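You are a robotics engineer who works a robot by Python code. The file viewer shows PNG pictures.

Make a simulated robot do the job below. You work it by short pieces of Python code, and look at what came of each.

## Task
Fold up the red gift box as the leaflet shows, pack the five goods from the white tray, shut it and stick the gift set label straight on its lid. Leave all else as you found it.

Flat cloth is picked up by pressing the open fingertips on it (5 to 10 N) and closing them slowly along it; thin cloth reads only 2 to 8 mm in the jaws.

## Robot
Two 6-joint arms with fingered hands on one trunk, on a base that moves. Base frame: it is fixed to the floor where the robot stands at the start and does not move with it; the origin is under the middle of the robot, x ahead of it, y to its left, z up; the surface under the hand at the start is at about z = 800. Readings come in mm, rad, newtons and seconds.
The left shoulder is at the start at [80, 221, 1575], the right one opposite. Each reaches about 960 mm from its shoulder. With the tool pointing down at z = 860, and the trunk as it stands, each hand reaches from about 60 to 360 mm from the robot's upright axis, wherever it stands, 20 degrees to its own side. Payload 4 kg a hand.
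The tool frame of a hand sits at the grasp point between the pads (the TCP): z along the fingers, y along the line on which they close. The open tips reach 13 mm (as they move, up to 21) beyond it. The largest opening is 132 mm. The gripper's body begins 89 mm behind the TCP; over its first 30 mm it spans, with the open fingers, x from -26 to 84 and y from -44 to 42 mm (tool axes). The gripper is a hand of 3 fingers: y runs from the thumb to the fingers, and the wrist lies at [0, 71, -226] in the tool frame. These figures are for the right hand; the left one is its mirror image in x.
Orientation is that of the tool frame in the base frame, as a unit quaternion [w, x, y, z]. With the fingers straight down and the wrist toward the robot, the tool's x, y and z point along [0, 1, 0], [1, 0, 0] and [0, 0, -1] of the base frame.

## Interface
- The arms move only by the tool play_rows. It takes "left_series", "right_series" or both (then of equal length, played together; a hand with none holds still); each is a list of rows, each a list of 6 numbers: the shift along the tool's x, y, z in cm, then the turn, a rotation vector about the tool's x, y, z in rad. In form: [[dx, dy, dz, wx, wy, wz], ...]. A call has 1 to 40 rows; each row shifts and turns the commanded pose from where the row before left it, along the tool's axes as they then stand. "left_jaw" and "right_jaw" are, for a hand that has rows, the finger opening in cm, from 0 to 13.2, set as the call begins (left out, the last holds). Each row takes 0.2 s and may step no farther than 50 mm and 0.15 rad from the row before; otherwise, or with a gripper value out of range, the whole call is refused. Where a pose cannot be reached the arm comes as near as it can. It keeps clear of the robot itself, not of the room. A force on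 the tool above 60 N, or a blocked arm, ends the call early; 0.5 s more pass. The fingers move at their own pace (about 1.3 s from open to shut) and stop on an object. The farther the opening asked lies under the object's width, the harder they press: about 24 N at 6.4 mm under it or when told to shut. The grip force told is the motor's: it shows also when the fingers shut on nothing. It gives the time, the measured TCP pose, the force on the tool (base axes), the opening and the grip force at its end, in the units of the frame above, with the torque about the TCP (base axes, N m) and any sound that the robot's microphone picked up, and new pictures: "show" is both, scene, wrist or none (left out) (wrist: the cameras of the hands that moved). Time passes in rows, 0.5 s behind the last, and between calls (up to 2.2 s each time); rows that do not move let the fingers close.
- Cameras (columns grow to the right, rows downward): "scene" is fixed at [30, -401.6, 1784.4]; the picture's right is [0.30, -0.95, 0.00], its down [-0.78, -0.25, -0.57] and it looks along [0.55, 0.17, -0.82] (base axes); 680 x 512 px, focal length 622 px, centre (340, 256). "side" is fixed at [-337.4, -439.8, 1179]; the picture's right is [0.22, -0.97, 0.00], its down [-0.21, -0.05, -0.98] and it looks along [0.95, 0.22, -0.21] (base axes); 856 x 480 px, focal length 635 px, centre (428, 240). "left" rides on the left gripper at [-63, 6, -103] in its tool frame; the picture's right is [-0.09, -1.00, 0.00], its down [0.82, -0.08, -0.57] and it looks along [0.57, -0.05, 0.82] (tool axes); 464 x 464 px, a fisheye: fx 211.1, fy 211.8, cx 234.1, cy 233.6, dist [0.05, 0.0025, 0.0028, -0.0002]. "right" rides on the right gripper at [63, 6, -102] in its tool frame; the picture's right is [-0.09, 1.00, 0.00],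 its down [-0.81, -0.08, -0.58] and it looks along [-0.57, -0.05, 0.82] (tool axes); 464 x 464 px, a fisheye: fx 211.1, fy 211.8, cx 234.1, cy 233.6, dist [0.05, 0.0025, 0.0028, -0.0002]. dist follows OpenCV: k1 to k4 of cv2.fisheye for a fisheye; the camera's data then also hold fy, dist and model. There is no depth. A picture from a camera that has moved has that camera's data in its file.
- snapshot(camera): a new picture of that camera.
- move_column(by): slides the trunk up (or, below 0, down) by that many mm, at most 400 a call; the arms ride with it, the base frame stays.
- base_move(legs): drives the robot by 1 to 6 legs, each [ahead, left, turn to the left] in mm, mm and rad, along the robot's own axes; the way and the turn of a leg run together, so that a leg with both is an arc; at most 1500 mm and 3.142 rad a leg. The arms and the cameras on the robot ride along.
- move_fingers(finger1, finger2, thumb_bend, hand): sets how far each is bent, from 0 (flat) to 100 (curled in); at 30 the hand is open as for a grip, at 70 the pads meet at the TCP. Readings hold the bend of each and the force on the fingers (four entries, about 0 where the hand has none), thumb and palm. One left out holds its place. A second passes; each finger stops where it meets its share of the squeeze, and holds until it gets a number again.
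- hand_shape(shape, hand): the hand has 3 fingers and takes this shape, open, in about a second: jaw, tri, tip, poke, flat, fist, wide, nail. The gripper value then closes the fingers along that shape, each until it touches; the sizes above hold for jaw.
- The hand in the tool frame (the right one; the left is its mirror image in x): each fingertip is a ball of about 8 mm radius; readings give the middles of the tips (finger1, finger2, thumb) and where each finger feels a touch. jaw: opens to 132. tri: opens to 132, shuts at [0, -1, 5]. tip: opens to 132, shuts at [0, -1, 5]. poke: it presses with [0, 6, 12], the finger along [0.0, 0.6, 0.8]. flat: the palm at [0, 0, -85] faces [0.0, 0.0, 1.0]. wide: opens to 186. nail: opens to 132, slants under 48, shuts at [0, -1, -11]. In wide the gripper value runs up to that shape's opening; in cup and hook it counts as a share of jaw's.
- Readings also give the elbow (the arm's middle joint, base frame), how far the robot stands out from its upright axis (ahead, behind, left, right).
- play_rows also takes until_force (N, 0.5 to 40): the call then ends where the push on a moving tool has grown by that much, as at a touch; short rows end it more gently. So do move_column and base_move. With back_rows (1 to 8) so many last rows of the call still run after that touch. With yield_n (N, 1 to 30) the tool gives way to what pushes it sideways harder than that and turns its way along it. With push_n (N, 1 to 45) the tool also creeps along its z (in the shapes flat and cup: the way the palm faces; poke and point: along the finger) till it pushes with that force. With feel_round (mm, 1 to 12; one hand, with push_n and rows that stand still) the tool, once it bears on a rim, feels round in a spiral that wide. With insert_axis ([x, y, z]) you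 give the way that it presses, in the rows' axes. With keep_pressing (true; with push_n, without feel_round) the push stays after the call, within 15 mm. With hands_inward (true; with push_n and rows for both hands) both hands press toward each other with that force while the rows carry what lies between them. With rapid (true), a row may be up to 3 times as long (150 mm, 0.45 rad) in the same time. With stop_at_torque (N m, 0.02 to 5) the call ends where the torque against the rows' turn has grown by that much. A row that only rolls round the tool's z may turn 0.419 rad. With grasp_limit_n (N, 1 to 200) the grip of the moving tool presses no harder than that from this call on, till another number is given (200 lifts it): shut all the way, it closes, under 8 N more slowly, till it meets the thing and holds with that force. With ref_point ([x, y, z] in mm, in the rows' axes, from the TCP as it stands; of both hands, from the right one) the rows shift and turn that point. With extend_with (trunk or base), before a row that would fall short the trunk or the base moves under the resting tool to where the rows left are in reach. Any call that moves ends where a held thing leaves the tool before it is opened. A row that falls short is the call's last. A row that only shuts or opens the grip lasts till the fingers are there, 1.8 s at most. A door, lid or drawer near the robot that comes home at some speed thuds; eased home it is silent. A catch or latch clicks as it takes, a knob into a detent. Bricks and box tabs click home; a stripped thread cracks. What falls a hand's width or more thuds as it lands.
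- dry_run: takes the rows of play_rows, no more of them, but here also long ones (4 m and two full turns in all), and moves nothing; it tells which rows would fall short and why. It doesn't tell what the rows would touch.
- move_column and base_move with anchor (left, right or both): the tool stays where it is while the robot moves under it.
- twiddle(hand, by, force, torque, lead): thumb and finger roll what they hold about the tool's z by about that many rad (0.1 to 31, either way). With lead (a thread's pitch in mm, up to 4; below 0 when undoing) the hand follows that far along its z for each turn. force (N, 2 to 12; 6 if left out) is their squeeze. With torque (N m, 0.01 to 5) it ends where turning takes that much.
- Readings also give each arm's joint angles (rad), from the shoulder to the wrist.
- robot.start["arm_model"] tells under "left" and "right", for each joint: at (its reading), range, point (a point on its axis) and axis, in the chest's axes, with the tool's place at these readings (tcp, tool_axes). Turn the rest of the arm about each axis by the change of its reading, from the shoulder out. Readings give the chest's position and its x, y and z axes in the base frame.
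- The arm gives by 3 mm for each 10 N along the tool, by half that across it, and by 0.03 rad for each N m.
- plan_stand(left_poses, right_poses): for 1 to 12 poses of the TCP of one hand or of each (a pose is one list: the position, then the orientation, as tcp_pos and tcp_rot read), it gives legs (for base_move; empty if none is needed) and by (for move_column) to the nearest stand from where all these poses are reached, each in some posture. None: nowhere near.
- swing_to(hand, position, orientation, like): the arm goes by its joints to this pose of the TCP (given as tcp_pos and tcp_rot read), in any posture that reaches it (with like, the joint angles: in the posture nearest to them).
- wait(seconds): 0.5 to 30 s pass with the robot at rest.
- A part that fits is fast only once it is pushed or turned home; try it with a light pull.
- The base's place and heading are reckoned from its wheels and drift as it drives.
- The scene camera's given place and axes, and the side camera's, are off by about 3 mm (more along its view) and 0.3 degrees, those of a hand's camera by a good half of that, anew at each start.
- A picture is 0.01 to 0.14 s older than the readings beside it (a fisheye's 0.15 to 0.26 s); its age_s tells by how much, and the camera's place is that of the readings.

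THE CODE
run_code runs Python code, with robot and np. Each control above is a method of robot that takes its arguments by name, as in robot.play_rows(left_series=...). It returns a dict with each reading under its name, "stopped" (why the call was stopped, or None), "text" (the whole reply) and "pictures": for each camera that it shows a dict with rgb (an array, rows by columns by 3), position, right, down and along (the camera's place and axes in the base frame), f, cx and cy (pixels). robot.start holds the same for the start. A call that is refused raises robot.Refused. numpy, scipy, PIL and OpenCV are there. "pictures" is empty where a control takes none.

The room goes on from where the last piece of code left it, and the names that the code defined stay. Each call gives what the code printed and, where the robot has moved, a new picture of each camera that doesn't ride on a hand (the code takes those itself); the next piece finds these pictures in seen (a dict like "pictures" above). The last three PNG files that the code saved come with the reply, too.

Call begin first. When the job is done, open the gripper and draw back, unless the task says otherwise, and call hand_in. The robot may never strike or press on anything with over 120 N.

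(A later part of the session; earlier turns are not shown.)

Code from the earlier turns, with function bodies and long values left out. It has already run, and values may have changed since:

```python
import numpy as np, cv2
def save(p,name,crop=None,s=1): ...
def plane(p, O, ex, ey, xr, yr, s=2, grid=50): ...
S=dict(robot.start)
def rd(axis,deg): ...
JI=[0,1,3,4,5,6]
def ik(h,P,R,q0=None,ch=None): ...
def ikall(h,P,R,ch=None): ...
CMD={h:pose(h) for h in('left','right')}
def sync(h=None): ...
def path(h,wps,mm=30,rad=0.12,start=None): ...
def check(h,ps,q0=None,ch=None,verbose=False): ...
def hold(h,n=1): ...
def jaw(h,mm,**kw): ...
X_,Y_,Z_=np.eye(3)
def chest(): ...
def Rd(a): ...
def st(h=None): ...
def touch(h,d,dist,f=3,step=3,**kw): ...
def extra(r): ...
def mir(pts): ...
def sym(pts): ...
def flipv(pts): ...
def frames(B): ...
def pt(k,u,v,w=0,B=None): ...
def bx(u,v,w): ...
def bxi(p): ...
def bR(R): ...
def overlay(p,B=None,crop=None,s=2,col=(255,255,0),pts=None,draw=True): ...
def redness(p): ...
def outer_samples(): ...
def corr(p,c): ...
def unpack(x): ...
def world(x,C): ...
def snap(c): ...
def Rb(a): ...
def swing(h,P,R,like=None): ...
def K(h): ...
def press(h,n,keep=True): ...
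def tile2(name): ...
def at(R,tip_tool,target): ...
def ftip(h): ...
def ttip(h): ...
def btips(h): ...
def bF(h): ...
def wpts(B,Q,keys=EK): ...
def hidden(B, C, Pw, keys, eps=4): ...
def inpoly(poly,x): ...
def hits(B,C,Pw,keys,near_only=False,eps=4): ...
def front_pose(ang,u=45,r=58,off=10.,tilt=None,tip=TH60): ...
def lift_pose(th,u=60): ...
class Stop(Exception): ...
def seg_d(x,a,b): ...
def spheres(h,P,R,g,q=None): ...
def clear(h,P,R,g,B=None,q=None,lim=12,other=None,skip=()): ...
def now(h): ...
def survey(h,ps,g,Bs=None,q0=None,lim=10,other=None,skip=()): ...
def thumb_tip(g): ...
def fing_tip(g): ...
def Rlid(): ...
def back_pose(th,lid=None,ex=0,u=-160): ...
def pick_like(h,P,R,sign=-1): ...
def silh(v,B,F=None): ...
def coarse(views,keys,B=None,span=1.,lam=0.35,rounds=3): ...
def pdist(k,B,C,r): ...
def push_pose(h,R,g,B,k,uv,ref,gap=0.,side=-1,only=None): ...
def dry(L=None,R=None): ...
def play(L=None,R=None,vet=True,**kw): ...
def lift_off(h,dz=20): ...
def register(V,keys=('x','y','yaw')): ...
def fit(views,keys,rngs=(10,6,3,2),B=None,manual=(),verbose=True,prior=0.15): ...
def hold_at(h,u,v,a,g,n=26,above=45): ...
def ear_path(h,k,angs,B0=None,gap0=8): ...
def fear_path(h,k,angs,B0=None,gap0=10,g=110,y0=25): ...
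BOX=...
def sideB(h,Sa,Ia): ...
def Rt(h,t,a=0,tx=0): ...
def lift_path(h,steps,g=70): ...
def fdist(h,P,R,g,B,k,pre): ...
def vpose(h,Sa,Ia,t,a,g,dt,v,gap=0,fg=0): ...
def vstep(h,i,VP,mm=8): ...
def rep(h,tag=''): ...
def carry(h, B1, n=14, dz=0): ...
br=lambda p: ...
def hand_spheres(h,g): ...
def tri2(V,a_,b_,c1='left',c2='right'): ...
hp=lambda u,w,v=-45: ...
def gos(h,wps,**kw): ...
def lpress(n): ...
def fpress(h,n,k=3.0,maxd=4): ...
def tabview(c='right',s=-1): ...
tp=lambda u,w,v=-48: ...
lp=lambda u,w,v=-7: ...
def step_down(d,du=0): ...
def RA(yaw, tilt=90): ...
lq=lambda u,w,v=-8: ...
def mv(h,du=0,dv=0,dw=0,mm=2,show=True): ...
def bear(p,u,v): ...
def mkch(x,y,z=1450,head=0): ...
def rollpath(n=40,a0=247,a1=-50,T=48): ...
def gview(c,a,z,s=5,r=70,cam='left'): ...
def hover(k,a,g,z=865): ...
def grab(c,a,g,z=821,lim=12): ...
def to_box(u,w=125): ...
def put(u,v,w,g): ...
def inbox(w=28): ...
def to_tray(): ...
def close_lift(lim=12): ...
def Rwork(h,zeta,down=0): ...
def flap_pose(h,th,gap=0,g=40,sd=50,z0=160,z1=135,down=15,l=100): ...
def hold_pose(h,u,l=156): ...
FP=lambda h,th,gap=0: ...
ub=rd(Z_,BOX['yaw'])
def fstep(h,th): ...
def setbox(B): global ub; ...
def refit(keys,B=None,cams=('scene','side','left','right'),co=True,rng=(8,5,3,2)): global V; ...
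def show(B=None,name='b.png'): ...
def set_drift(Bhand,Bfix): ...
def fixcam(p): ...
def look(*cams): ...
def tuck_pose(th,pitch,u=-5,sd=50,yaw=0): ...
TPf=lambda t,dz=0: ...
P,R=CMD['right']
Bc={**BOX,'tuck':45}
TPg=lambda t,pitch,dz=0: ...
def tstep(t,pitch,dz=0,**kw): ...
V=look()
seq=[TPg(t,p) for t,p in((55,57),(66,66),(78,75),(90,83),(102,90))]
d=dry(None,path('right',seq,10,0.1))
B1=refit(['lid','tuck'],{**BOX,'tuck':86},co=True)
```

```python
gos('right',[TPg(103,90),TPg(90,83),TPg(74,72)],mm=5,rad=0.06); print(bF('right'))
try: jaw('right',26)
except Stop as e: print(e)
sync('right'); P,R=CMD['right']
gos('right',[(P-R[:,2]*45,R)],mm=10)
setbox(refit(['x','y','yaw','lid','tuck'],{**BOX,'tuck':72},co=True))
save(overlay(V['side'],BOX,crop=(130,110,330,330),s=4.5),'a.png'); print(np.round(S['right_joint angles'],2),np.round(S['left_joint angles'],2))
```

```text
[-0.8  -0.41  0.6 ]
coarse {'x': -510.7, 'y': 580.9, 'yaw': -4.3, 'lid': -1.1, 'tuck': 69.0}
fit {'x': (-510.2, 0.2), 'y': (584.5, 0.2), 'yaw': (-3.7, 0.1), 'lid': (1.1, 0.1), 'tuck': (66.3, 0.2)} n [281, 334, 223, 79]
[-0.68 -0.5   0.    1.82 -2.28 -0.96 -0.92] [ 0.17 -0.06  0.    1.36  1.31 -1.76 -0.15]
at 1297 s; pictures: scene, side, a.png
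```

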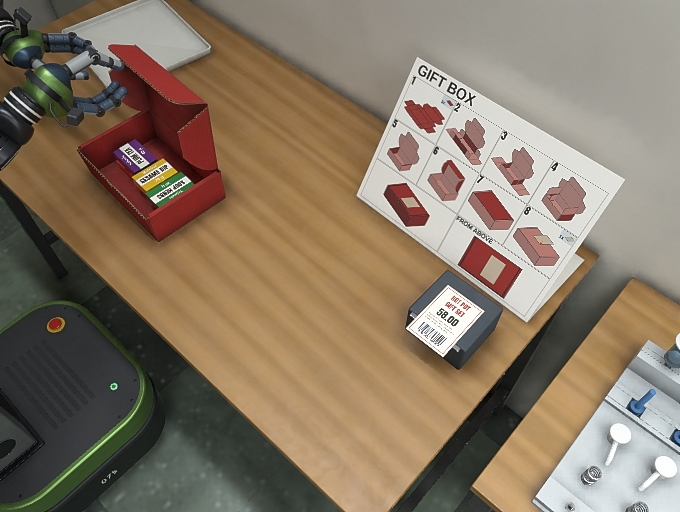

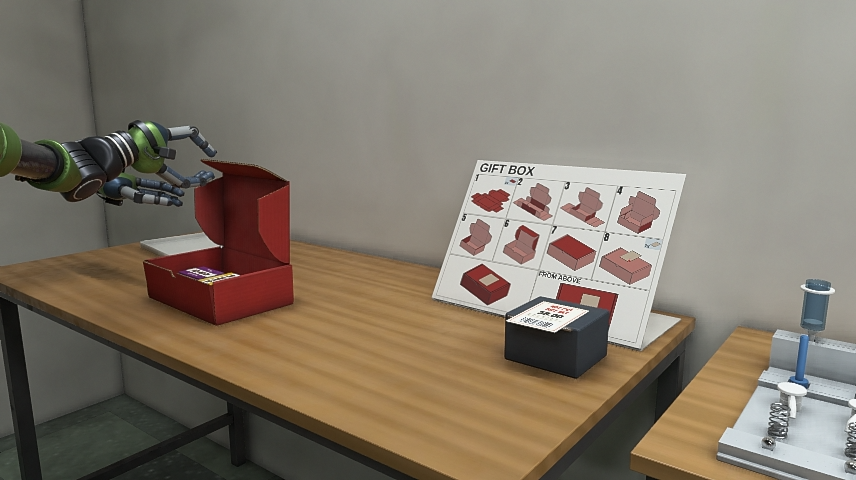

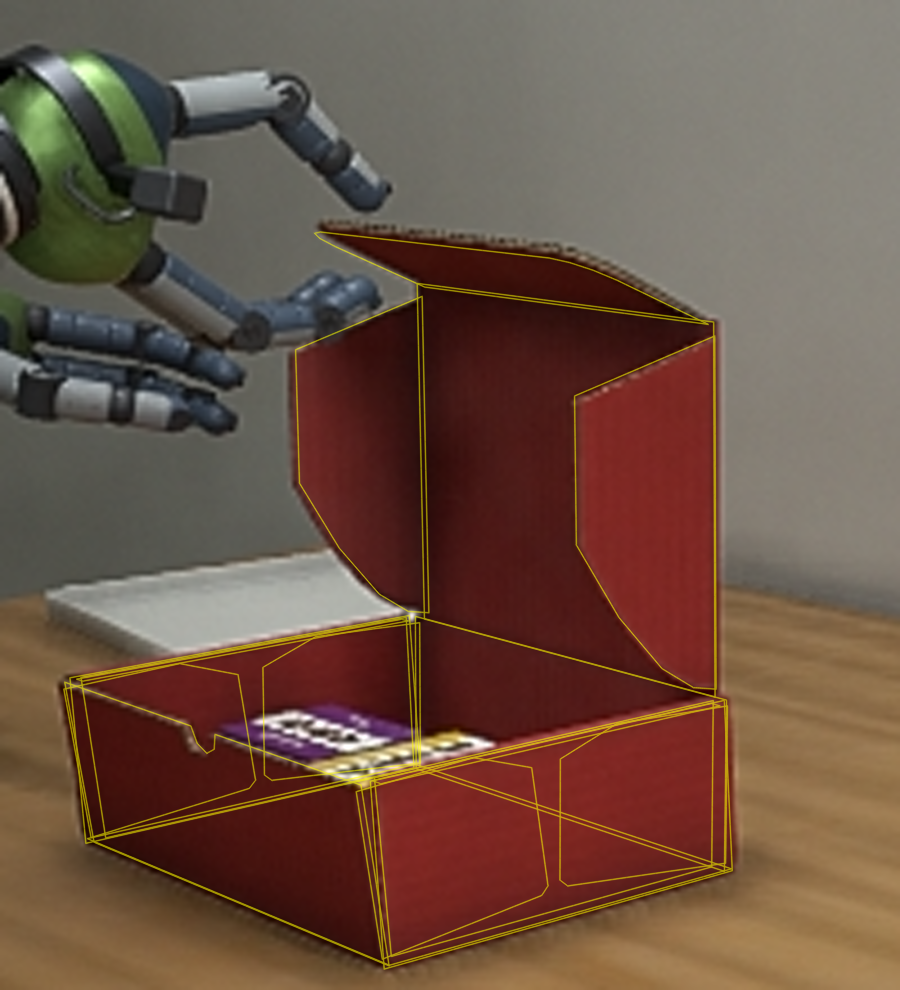

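```python
UC=-15
def lidB(psi,th): return {**BOX,'lid':180-psi-BOX['B'],'tuck':th}
def pull_pose(psi,d,pitch,g,gap=0,th=66):
    B=lidB(psi,th); R=bR(rd(X_,pitch)@Rd(-90))
    return push_pose('right',R,g,B,'lid',(UC,316-d),thumb_tip(g),gap,side=-1,only=('t1','t2')),g,B
def vee_pose(psi,th,d=35,s=43,gt=0,gf=0):
    B=lidB(psi,th); T=pt('lid',UC,316-d,-9.8-gt,B); Fp=pt('tuck',UC,316+s,-9.8-gf,B)
    D=ub.T@(T-Fp); g=np.linalg.norm(D)-17; pitch=np.degrees(np.arctan2(D[2],D[1]))+np.degrees(1/(g+17))
    R=bR(rd(X_,pitch)@Rd(-90)); return at(R,thumb_tip(g),T),g,B,pitch
PL=[pull_pose(93,20,0,92,gap=8)]+[pull_pose(p,d,0,92) for p,d in((93,20),(80,21),(68,23),(56,27),(44,31),(34,35))]
VL=[vee_pose(33,66),vee_pose(32,78),vee_pose(30,90),vee_pose(27,99),vee_pose(22,98),vee_pose(18,96,s=36)]
for v in VL: print(round(v[1],1),round(v[3],1),bxi(pt('tuck',0,385,-1.5,v[2])).round(1))
print('front wall top inner',bxi(pt('F',50,-155.5,1.5)))
q=pick_like('right',*PL[0][0])
survey('right',[p[0] for p in PL+VL],[p[1] for p in PL+VL],Bs=[p[2] for p in PL+VL],q0=q,lim=12)
```

```text
59.2 4.0 [   0.  -106.6  127.1]
56.1 11.7 [  0.  -98.5 112.5]
52.2 20.5 [  0.  -88.1  97.3]
48.8 28.7 [  0.  -79.1  83.8]
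49.2 33.1 [ -0.  -80.3  69.7]
45.1 31.6 [  0.  -81.8  58.6]
front wall top inner [ 50.   -85.61  75.87]
0 [-15.  56. 219.] e0 m0.18 [-0.3  0.   1.9 -0.2 -1.2 -2.8] {'t2-lid': 8.0, 'fa1-tuck': 11.2, 'fb1-tuck': 11.2, 't2-tuck': 9.0}
1 [-15.  48. 220.] e0 m0.19 [-0.3 -0.   1.9 -0.2 -1.3 -2.8] {'t2-lid': 0.0, 't2-tuck': 1.2}
2 [-15.  16. 219.] e0 m0.22 [-0.3 -0.1  2.  -0.2 -1.3 -2.8] {'t2-lid': -0.0, 't2-tuck': 5.9}
3 [-15. -11. 211.] e0 m0.25 [-0.3 -0.2  2.1 -0.3 -1.2 -2.7] {'t2-lid': 0.0, 't2-tuck': 10.1}
4 [-15. -35. 196.] e0 m0.30 [-0.4 -0.2  2.1 -0.3 -1.2 -2.7] {'t2-lid': 0.0, 'fa3-tuck': 10.9, 'fb3-tuck': 10.9}
5 [-15. -55. 177.] e0 m0.35 [-0.4 -0.3  2.1 -0.3 -1.1 -2.7] {'t2-lid': 0.0, 'fa3-tuck': 10.0, 'fb3-tuck': 10.0}
6 [-15. -67. 158.] e0 m0.39 [-0.4 -0.3  2.  -0.3 -1.1 -2.6] {'t2-lid': 0.0}
7 [-15. -52. 154.] e0 m0.43 [-0.4 -0.3  2.  -0.4 -1.  -2.6] {'t2-lid': 0.1, 'fa3-tuck': -1.3, 'fb3-tuck': -1.3}
8 [-15. -52. 147.] e0 m0.57 [-0.5 -0.4  2.  -0.6 -0.9 -2.4] {'t2-lid': 0.0, 'fa3-tuck': -1.1, 'fb3-tuck': -1.1}
9 [-15. -52. 139.] e0 m0.61 [-0.5 -0.5  2.  -0.8 -0.7 -2.1] {'t2-lid': 0.0, 'fa3-tuck': -1.0, 'fb3-tuck': -1.0}
10 [-15. -52. 129.] e0 m0.67 [-0.6 -0.5  1.9 -1.2 -0.7 -1.8] {'t2-lid': 0.0, 'fa3-tuck': -0.9, 'fb3-tuck': -0.9}
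11 [-15. -57. 117.] e0 m0.66 [-0.7 -0.5  1.8 -1.4 -0.7 -1.5] {'fb3-F': 11.7, 't2-lid': 0.0, 'fa3-tuck': -0.9, 'fb3-tuck': -0.9}
12 [-15. -59. 111.] e0 m0.66 [-0.7 -0.5  1.8 -1.4 -0.7 -1.5] {'fa2-F': 11.8, 'fa3-F': 8.8, 'fb2-F': 10.7, 'fb3-F': 7.2, 't2-lid': 0.1, 'fa3-tuck': -0.9, 'fb3-tuck': -0.9}
at 1297 s; pictures: none, as the robot has not moved
```

```python
Rv=Rwork('left',160,12); Pv=bx(-185,-55,125)
ps=path('left',[(bx(-215,10,170),CMD['left'][1]),(Pv,Rv)]); print(check('left',ps))
d=dry(ps,None); print({k:v for k,v in d.items() if 'short' in k})
(P0,R0),_,_=PL[0]
wps=[(bx(UC,-15,315),bR(rd(X_,40)@Rd(-90))),(bx(UC,30,330),R0),(P0+[0,0,100],R0)]
ps=path('right',wps,25,0.14); survey('right',ps[::2],92,lim=15)
d=dry(None,ps); print({k:v for k,v in d.items() if 'short' in k})
```

```text
{'err': np.float64(0.0), 'margin': np.float64(0.01), 'jump': np.float64(0.12), 'q': array([ 0.18,  0.05,  0.  ,  1.02,  1.11, -1.99, -0.51])}
{}
0 [-15.  -3. 279.] e0 m0.60 [-0.7 -0.5  2.  -2.1 -0.8 -1.1] {}
1 [-15. -11. 303.] e0 m0.34 [-0.6 -0.5  2.2 -1.4 -0.7 -1.8] {}
2 [-15.  -6. 318.] e0 m0.21 [-0.5 -0.4  2.4 -0.7 -0.9 -2.4] {}
3 [-15.  12. 324.] e0 m0.24 [-0.4 -0.2  2.3 -0.4 -1.2 -2.8] {}
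4 [-15.  30. 330.] e0 m0.13 [-0.3  0.1  2.2 -0.2 -1.6 -2.9] {}
5 [-15.  56. 319.] e0 m0.12 [-0.3  0.1  2.1 -0.2 -1.5 -2.9] {}
{}
at 1297 s; pictures: scene, side
```

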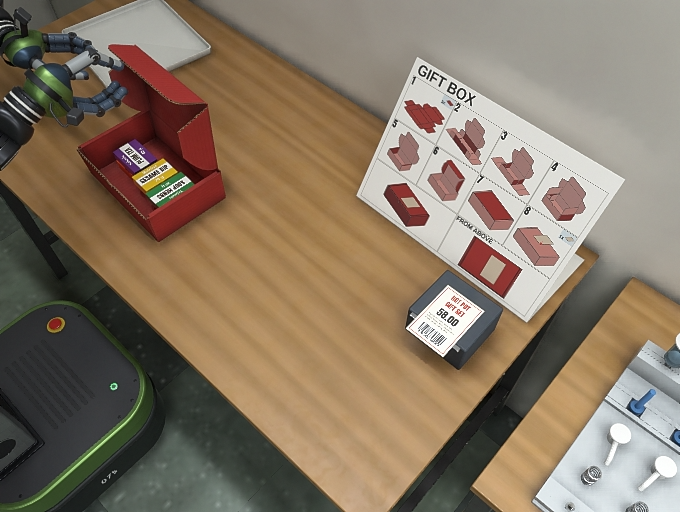

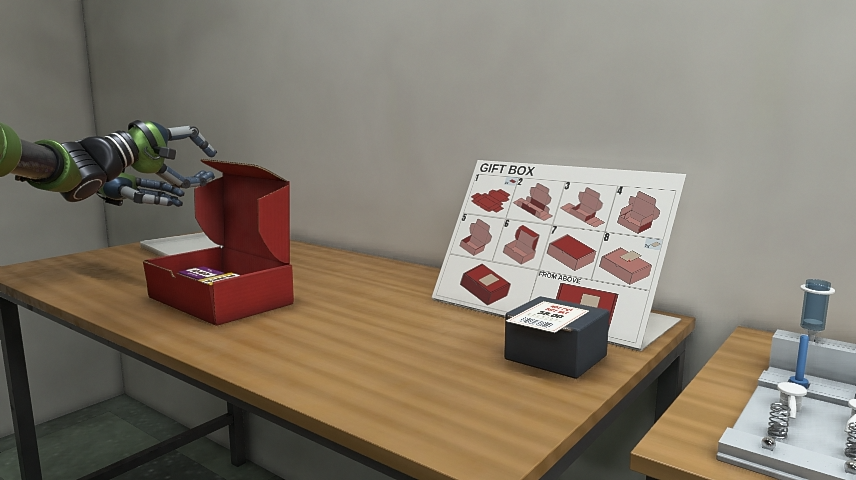

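```python
Rv=Rwork('left',152,12); Pv=bx(-190,-50,125)
gos('right',wps,mm=25,rad=0.14,jaw=92,grasp_limit_n=200)
gos('left',[(bx(-215,10,170),CMD['left'][1]),(Pv,Rv)],jaw=110,grasp_limit_n=200)
gos('right',[(P0,R0)],mm=12); rep('right')
for p,g,B in PL[1:5]:
    gos('right',[p],mm=6); print(round(B['lid']),bF('right'),S['right_finger forces'])
    if np.linalg.norm(bF('right'))>6: break
B1=refit(['x','y','yaw','lid','tuck'],B,co=True)
save(overlay(V['side'],B1,crop=(130,110,330,330),s=4.5),'a.png'); show(B1)
```

```text
gap 91.6 F [-0.26 -0.59  0.3 ] Fo [-0.21 -0.68  0.2 ] [0.0, 0.0, 0.0, 0.0, 0.1, 0.0] [[-4.0, 4.0, 216.0], [-28.0, 3.0, 214.0], [-16.0, 112.0, 217.0]] []
1 [0.  0.  0.3] [0.0, 0.0, 0.1, 0.0, 0.2, 0.0]
14 [-0.36  2.18  1.7 ] [0.1, 0.0, 0.0, 0.0, 1.2, 0.0]
26 [-0.99  2.53  1.3 ] [0.0, 0.1, 0.0, 0.0, 2.0, 0.0]
38 [0.02 1.03 2.1 ] [0.0, 0.0, 0.0, 0.0, 2.4, 0.1]
coarse {'x': -510.2, 'y': 578.5, 'yaw': -4.6, 'lid': 36.0, 'tuck': 58.0}
fit {'x': (-510.0, 0.3), 'y': (582.6, 0.3), 'yaw': (-4.2, 0.1), 'lid': (36.5, 0.1), 'tuck': (48.9, 1.2)} n [172, 307, 142, 35]
at 1309 s; pictures: scene, side, a.png, b.png
```

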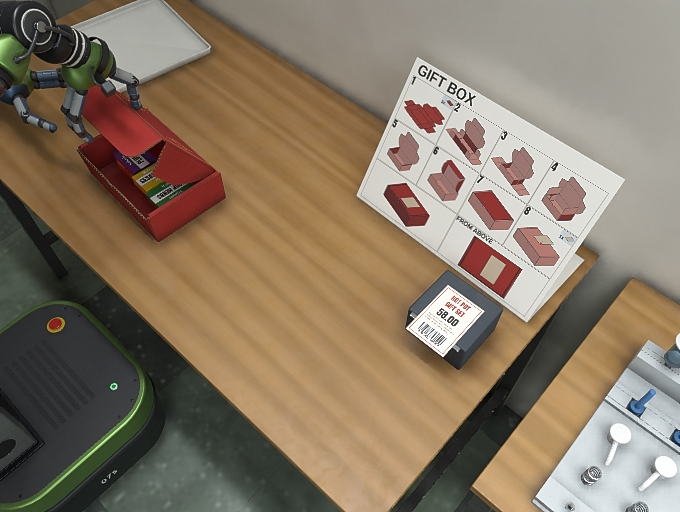

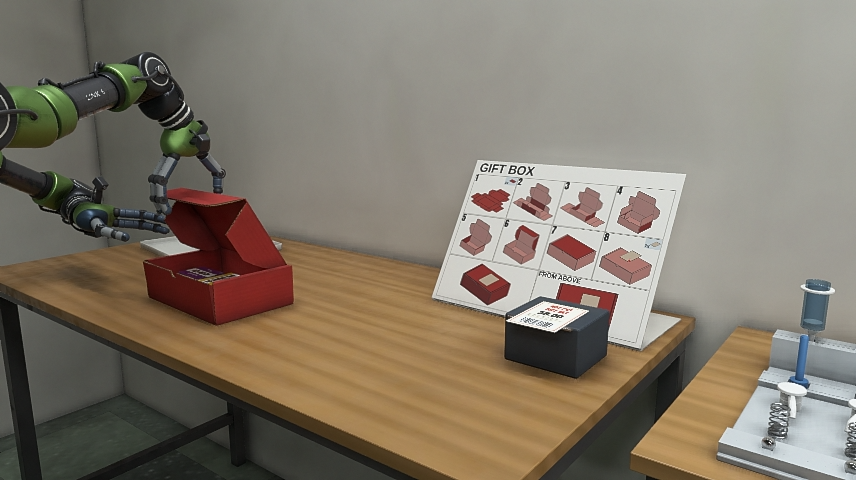

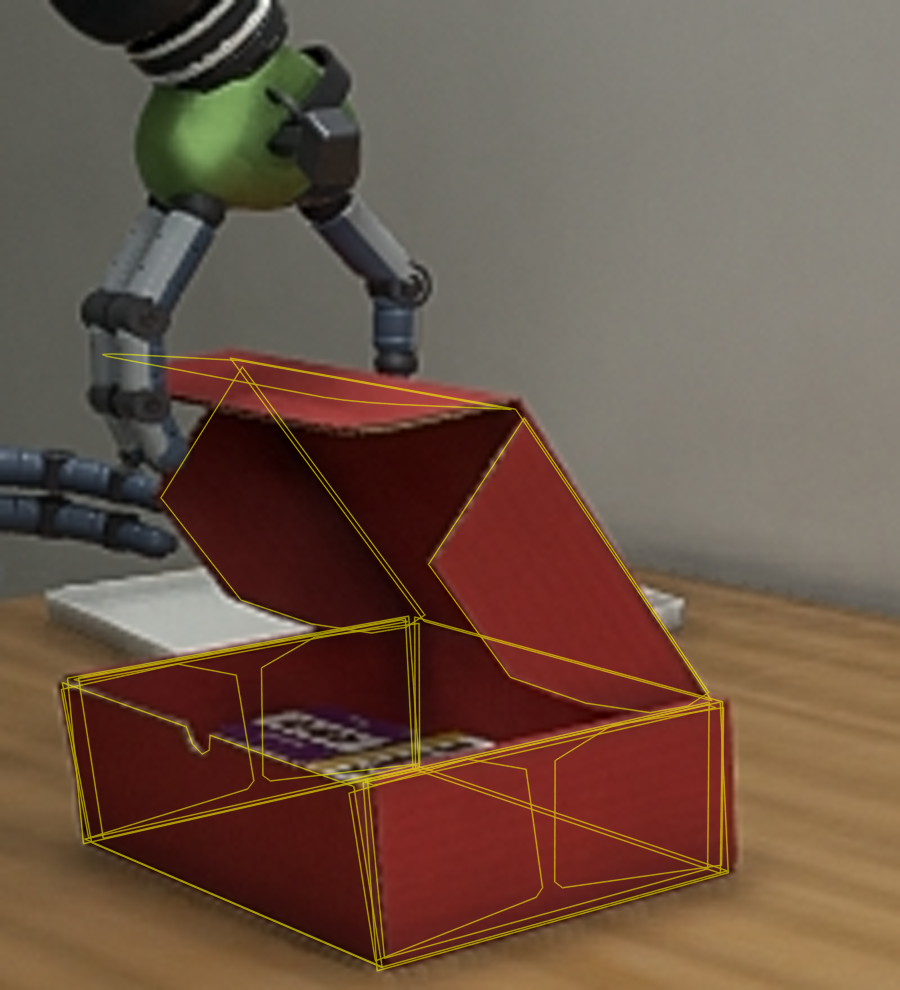

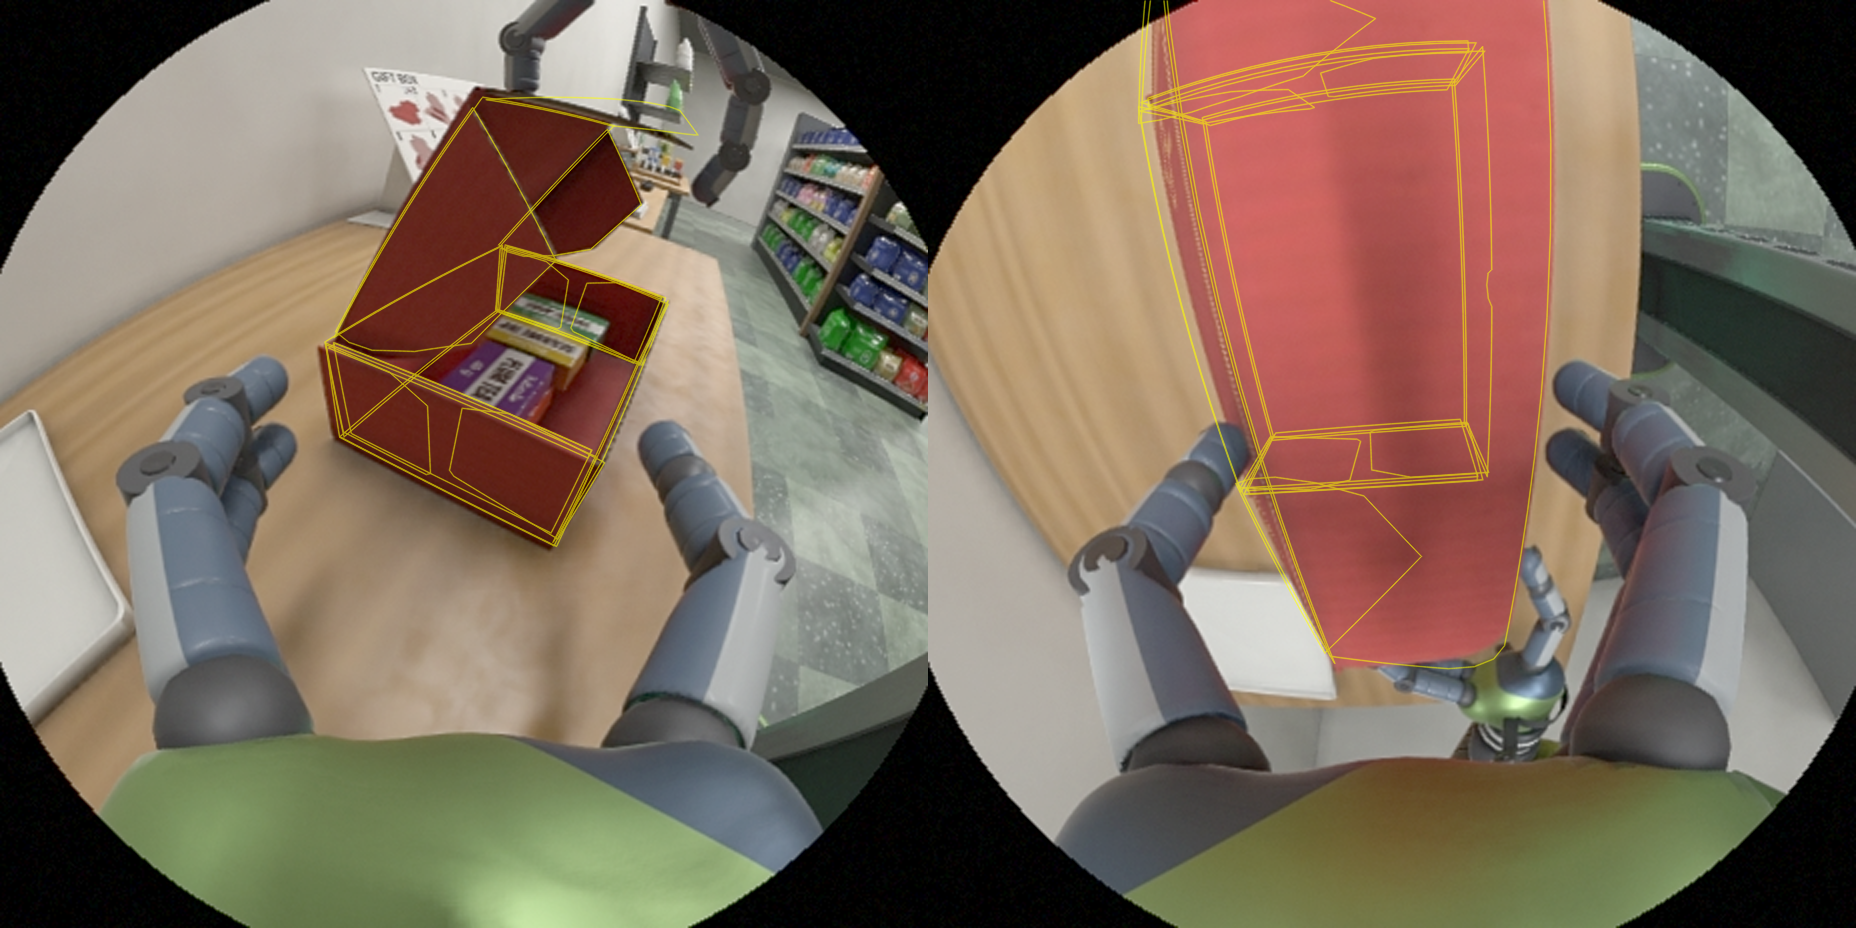

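```python
for p,g,B in PL[5:7]:
    gos('right',[p],mm=6); print(round(B['lid']),bF('right'),S['right_finger forces'])
    if np.linalg.norm(bF('right'))>6: break
V=look(); B0={**B,'B':89,'lid':56,'tuck':65}
B1=fit([V['scene'],V['side'],V['left']],['x','y','yaw','B','lid','tuck','F'],(5,4,3,2),B=B0)
def profile(B,cam='left',u=-109):
    p=br(V[cam]); R=rd(Z_,B['yaw']); O=np.array([B['x'],B['y'],800.])+R[:,0]*u
    return plane(p,O,-R[:,1],Z_,(-110,130),(0,200),s=4,grid=10)
save(overlay(V['side'],B1,crop=(130,170,310,330),s=6),'a.png'); show(B1); save(profile(B1),'c.png')
```

```text
50 [0.43 0.9  1.9 ] [0.0, 0.1, 0.1, 0.1, 2.0, 0.0]
60 [-0.63  0.34  1.9 ] [0.1, 0.0, 0.0, 0.0, 2.0, 0.0]
fit {'x': (-510.1, 0.3), 'y': (585.3, 0.5), 'yaw': (-4.1, 0.1), 'B': (90.6, 0.4), 'lid': (52.3, 0.5), 'tuck': (63.8, 0.4), 'F': (83.0, 0.7)} n [135, 235, 214]
at 1311 s; pictures: scene, side, a.png, b.png, c.png
```

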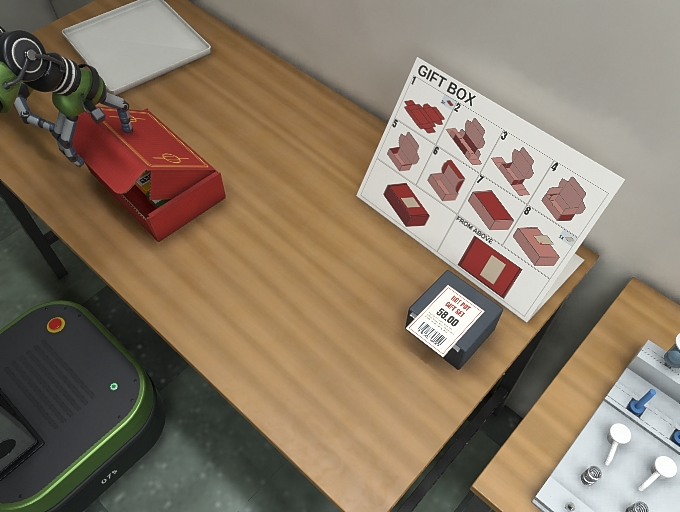

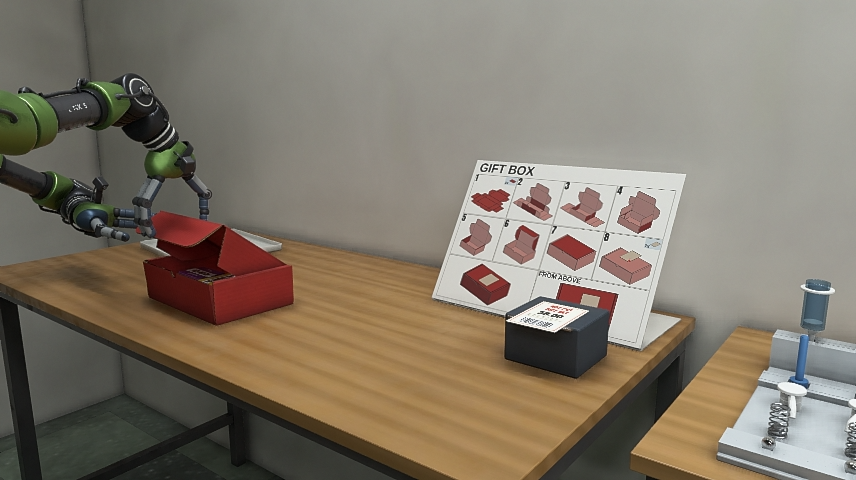

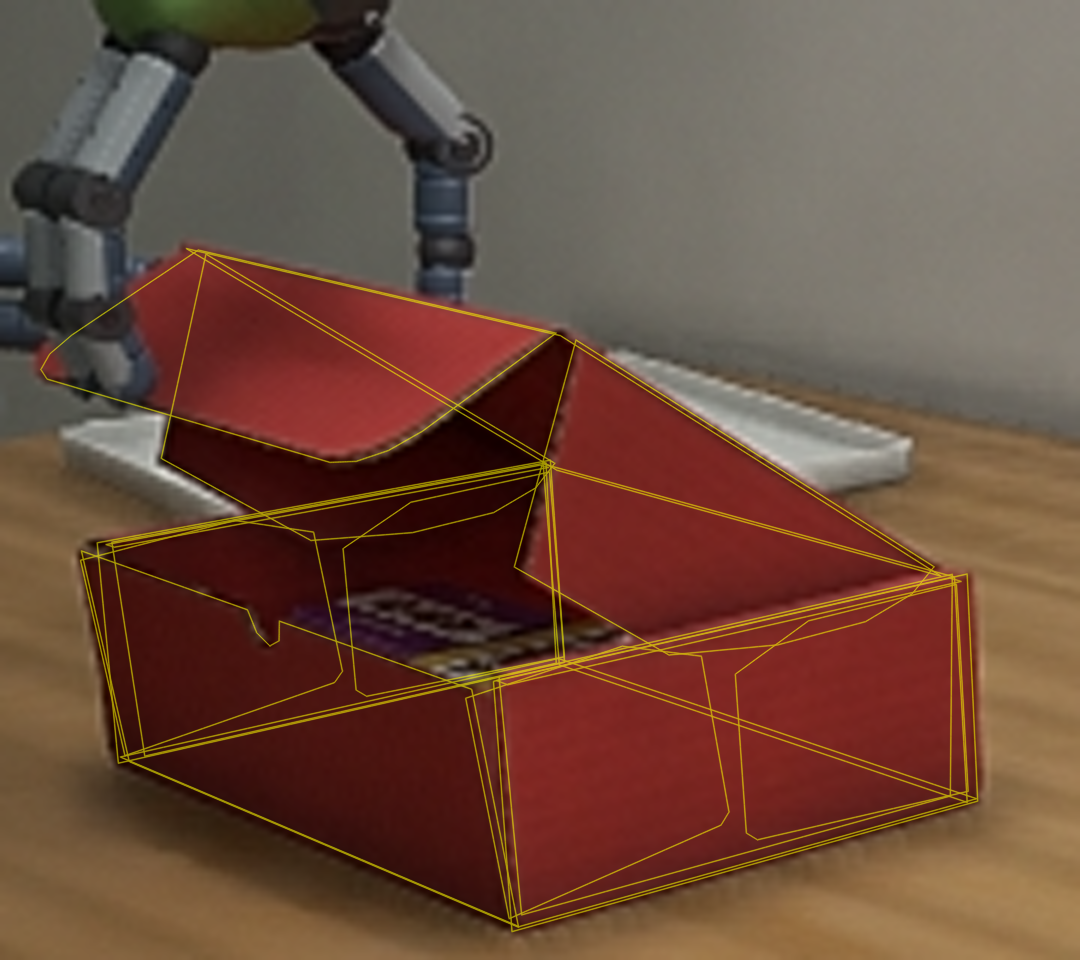

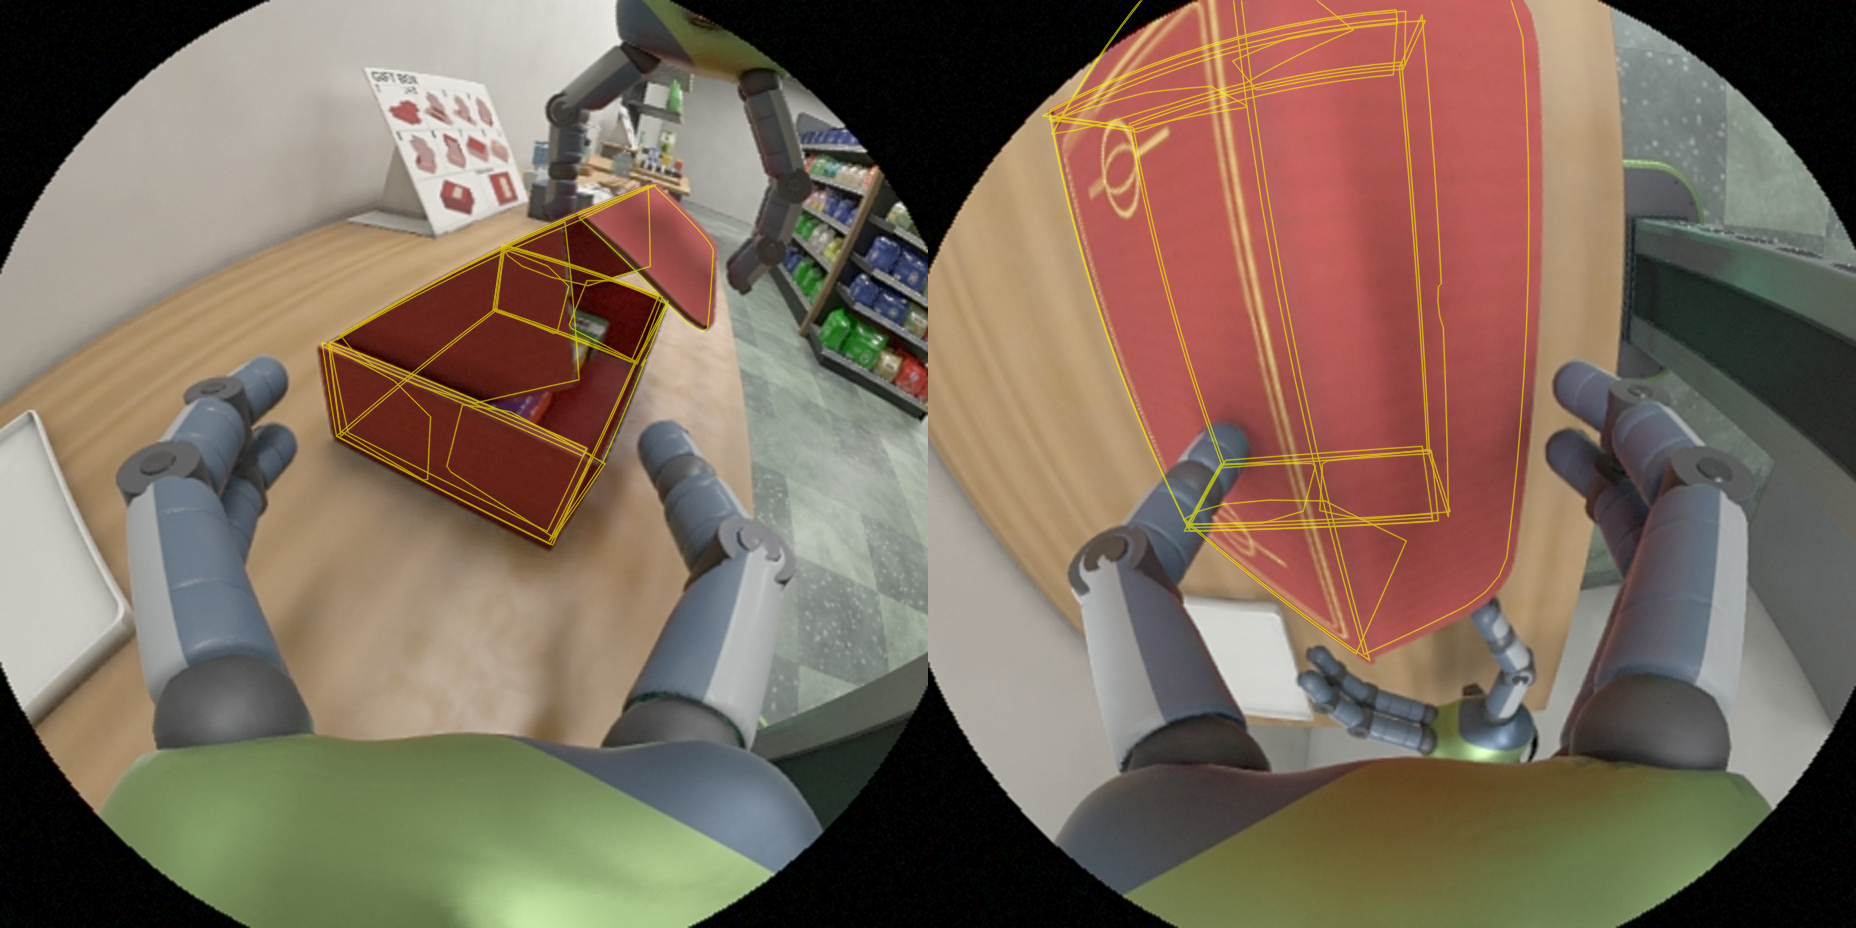

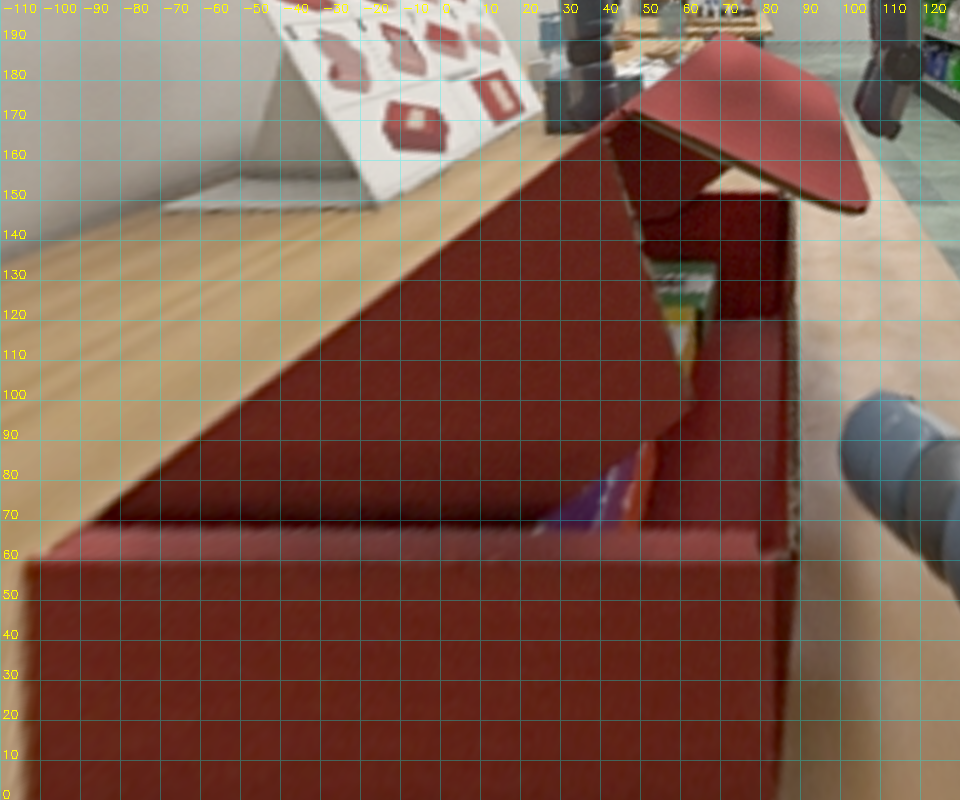

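```python
setbox({**B1,'B':89.5,'F':84})
def vgo(psi,th,mm=5,**kw):
    p,g,B,pitch=vee_pose(psi,th,**kw)
    k={} if abs(g-vgo.g)<3 else dict(jaw=g)
    if k: vgo.g=g
    else: p=(p[0]+p[1][:,1]*(vgo.g-g)/2*-0.0,p[1])
    gos('right',[p],mm=mm,rad=0.06,**k)
    print(psi,th,'g',round(g,1),S['right_finger_gap'],'pitch',round(pitch),bF('right'),S['right_finger forces'],btips('right').round(0).tolist())
    if np.linalg.norm(bF('right'))>14: raise Stop('force')
    return B
vgo.g=92
def prof():
    V['left']=snap('left'); p=br(V['left']); return plane(p,bx(-109,0,0),-ub[:,1],Z_,(10,130),(30,200),s=3.5,grid=10)
ims=[]
for g in (80,70):
    p,_,_=pull_pose(35,36,2,g,th=64); gos('right',[p],mm=4,jaw=g); vgo.g=g
print(bF('right'),S['right_finger forces'])
vgo(34,66); ims.append(prof())
vgo(33,79); ims.append(prof())
vgo(31,91); ims.append(prof())
B=vgo(29,102); ims.append(prof())
save(np.hstack(ims),'c.png')
V=look(); B1=fit([V['scene'],V['side'],V['left']],['x','y','yaw','B','lid','tuck'],(6,4,3,2),B=B)
save(overlay(V['side'],B1,crop=(130,170,310,330),s=6),'a.png')
```

```text
[-0.29  0.98  0.6 ] [0.4, 0.4, 0.0, 0.0, 1.4, 0.0]
34 66 g 59.2 60.1 pitch 3 [-0.86  0.56  0.8 ] [0.9, 0.2, 0.0, 0.1, 0.0, 0.0] [[-3.0, -94.0, 150.0], [-28.0, -92.0, 151.0], [-16.0, -16.0, 155.0]]
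33 79 g 55.8 50.4 pitch 11 [-0.15 -2.91  1.5 ] [1.0, 1.7, 0.0, 0.0, 0.5, 0.0] [[-4.0, -89.0, 138.0], [-29.0, -89.0, 138.0], [-16.0, -22.0, 152.0]]
31 91 g 51.9 53.0 pitch 20 [-0.23 -3.18  1.1 ] [1.6, 1.8, 0.0, 0.0, 0.0, 0.0] [[-5.0, -88.0, 124.0], [-29.0, -87.0, 124.0], [-16.0, -22.0, 149.0]]
29 102 g 47.6 49.0 pitch 28 [ 0.12 -2.77  1.5 ] [1.9, 1.2, 0.1, 0.1, 0.0, 0.0] [[-5.0, -83.0, 113.0], [-29.0, -82.0, 113.0], [-16.0, -25.0, 145.0]]
fit {'x': (-509.0, 0.4), 'y': (594.8, 0.3), 'yaw': (-4.1, 0.1), 'B': (90.3, 0.4), 'lid': (64.5, 0.4), 'tuck': (87.5, 0.4)} n [170, 246, 160]
at 1318 s; pictures: scene, side, c.png, a.png
```

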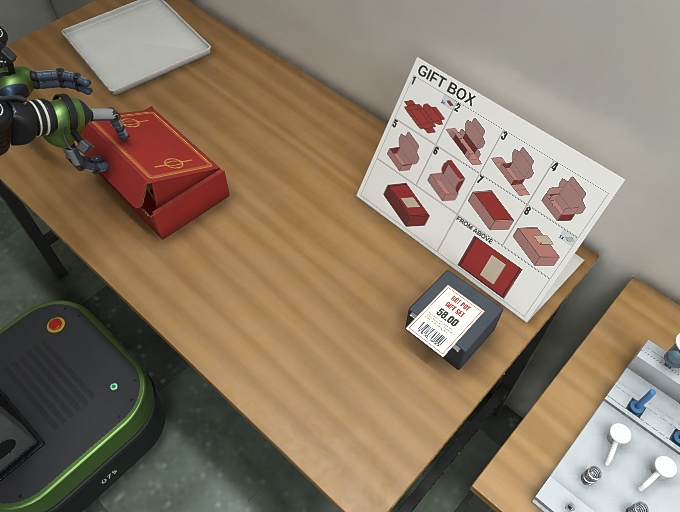

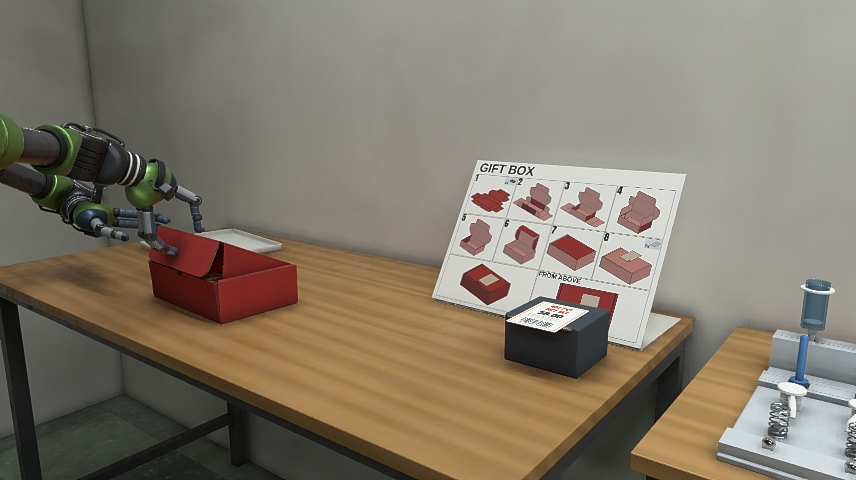

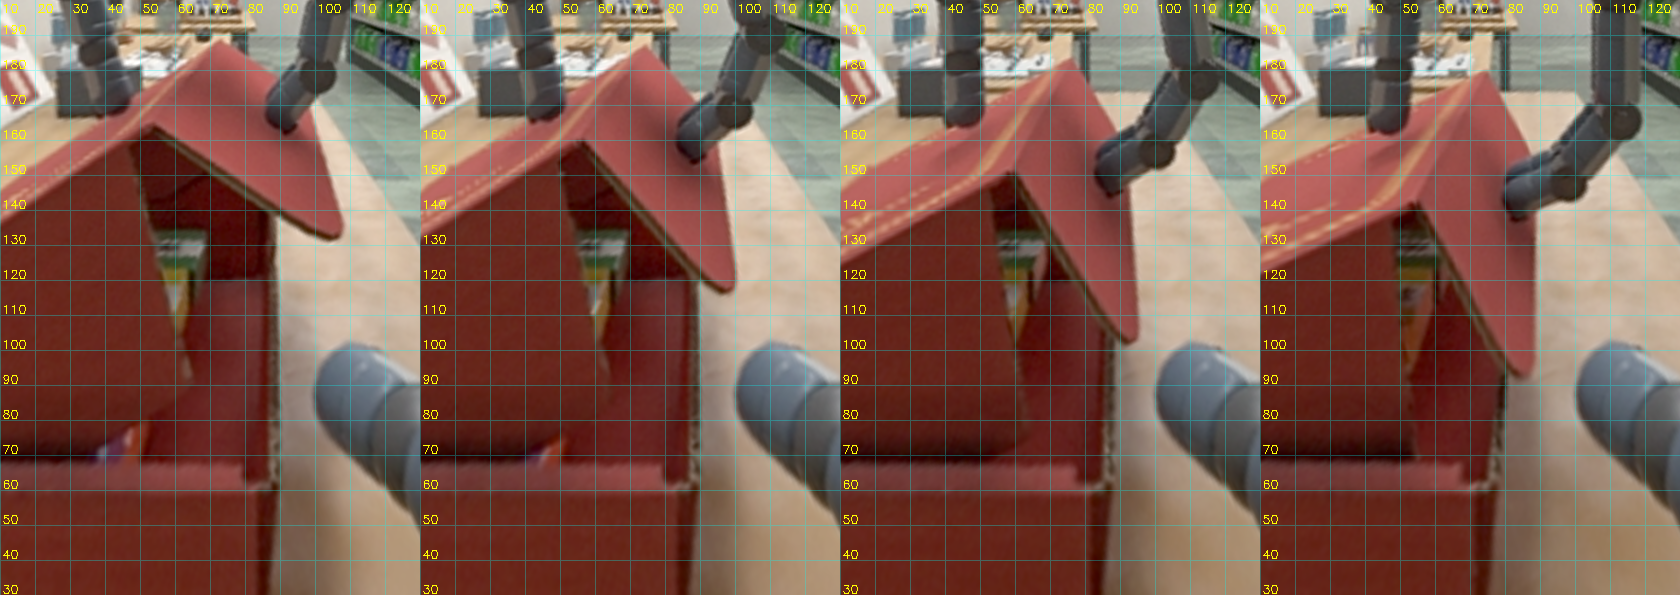

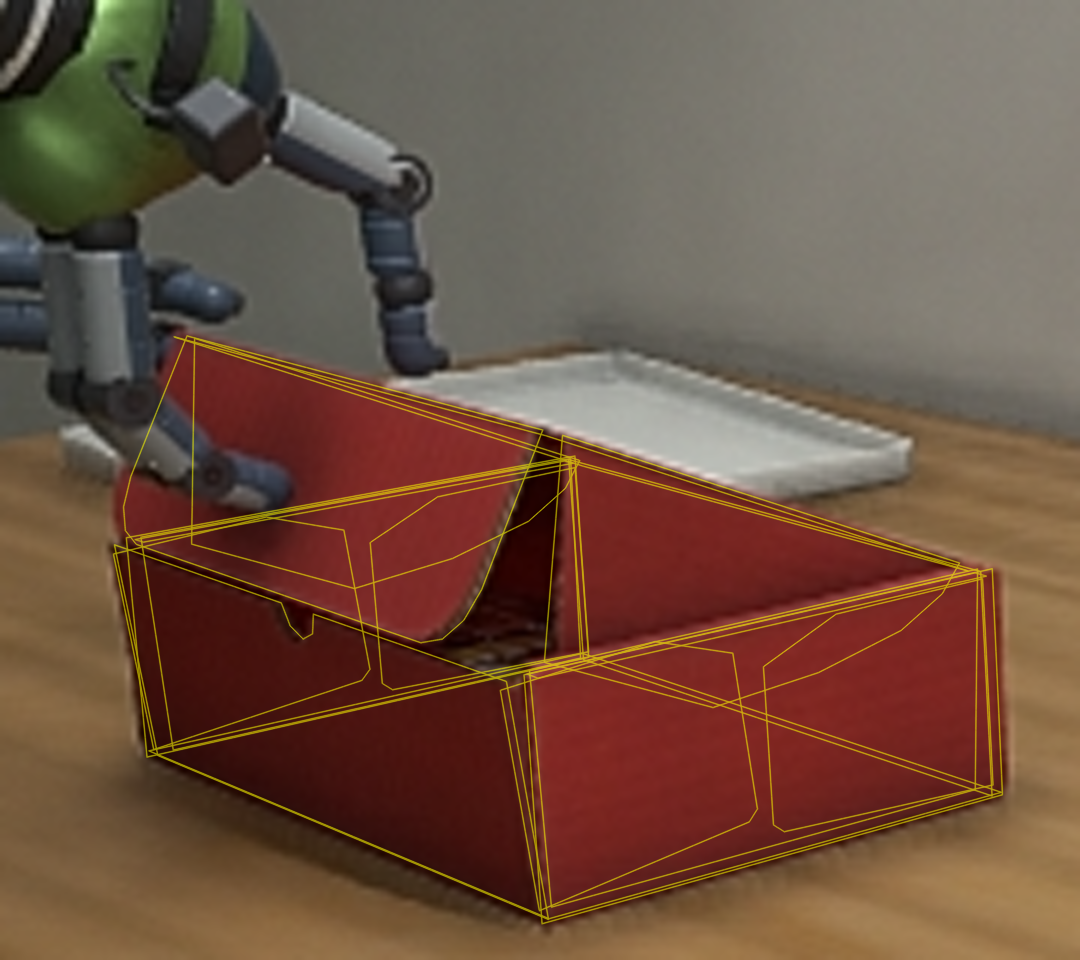

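```python
setbox({**B1,'B':89.5})
vgo(29,76,gf=2); vgo(34,64,gf=6)
p,_,_=pull_pose(40,36,2,80,th=64); gos('right',[p],mm=5,jaw=80); vgo.g=80
p,_,_=pull_pose(58,30,0,88,th=64,gap=5); gos('right',[p],mm=6,jaw=90); print(bF('right'),S['right_finger forces'])
P,R=CMD['right']; gos('right',[(P+[0,-10,90],R)],mm=15)
V=look(); B0=coarse([V['scene'],V['side'],V['left']],['lid','tuck'],{**BOX,'lid':40,'tuck':66})
B1=fit([V['scene'],V['side'],V['left']],['x','y','yaw','B','lid','tuck'],(6,4,3,2),B=B0); setbox(B1)
save(overlay(V['side'],B1,crop=(130,150,310,330),s=5),'a.png')
ch=(chest()[0]-[0,0,80],chest()[1])
for a in (180,200):
  for w in (50,200):
    print(a,w,[(q[JI].round(1).tolist(),round(float(m),2)) for q,e,m in ikall('left',bx(-35,108,w),Rb(a),ch) if q[5]<0])
q=np.array(S['right_joint angles'])
for v in [pull_pose(55,30,0,90)[0],vee_pose(33,66)[0],vee_pose(28,101)[0],vee_pose(18,96,s=36)[0]]:
    q,e,m=ik('right',*v,q,ch); print(q[JI].round(1),round(e),round(m,2))
```

```text
29 76 g 57.8 58.2 pitch 12 [-0.35 -0.41  0.7 ] [1.2, 0.0, 0.0, 0.1, 0.1, 0.0] [[-4.0, -96.0, 129.0], [-29.0, -97.0, 129.0], [-15.0, -24.0, 146.0]]
34 64 g 62.7 63.3 pitch -2 [-0.86  0.34  0.  ] [0.0, 0.0, 0.0, 0.1, 0.6, 0.0] [[-5.0, -99.0, 156.0], [-29.0, -97.0, 156.0], [-17.0, -18.0, 155.0]]
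[0.19 1.35 0.1 ] [0.1, 0.0, 0.0, 0.0, 0.0, 0.0]
coarse {'lid': 48.0, 'tuck': 64.0}
fit {'x': (-508.6, 0.3), 'y': (595.2, 0.3), 'yaw': (-4.1, 0.1), 'B': (90.0, 0.4), 'lid': (47.9, 0.4), 'tuck': (64.1, 0.7)} n [142, 269, 210]
180 50 [([-0.5, 0.6, 0.8, 0.7, -1.2, 1.8], 0.62)]
180 200 [([-0.5, 0.5, 1.3, 0.6, -1.5, 2.1], 0.46)]
200 50 [([-0.5, 0.5, 1.0, 0.6, -1.0, 2.2], 0.75)]
200 200 [([-0.5, 0.5, 1.4, 0.5, -1.4, 2.4], 0.6)]
[-0.4 -0.2  2.2 -0.3 -1.4 -2.8] 0 0.23
[-0.4 -0.3  2.2 -0.3 -1.2 -2.7] 0 0.33
[-0.6 -0.5  2.1 -1.  -0.8 -2.1] 0 0.44
[-0.7 -0.5  2.1 -1.1 -0.8 -1.9] 0 0.51
at 1326 s; pictures: scene, side, a.png
```

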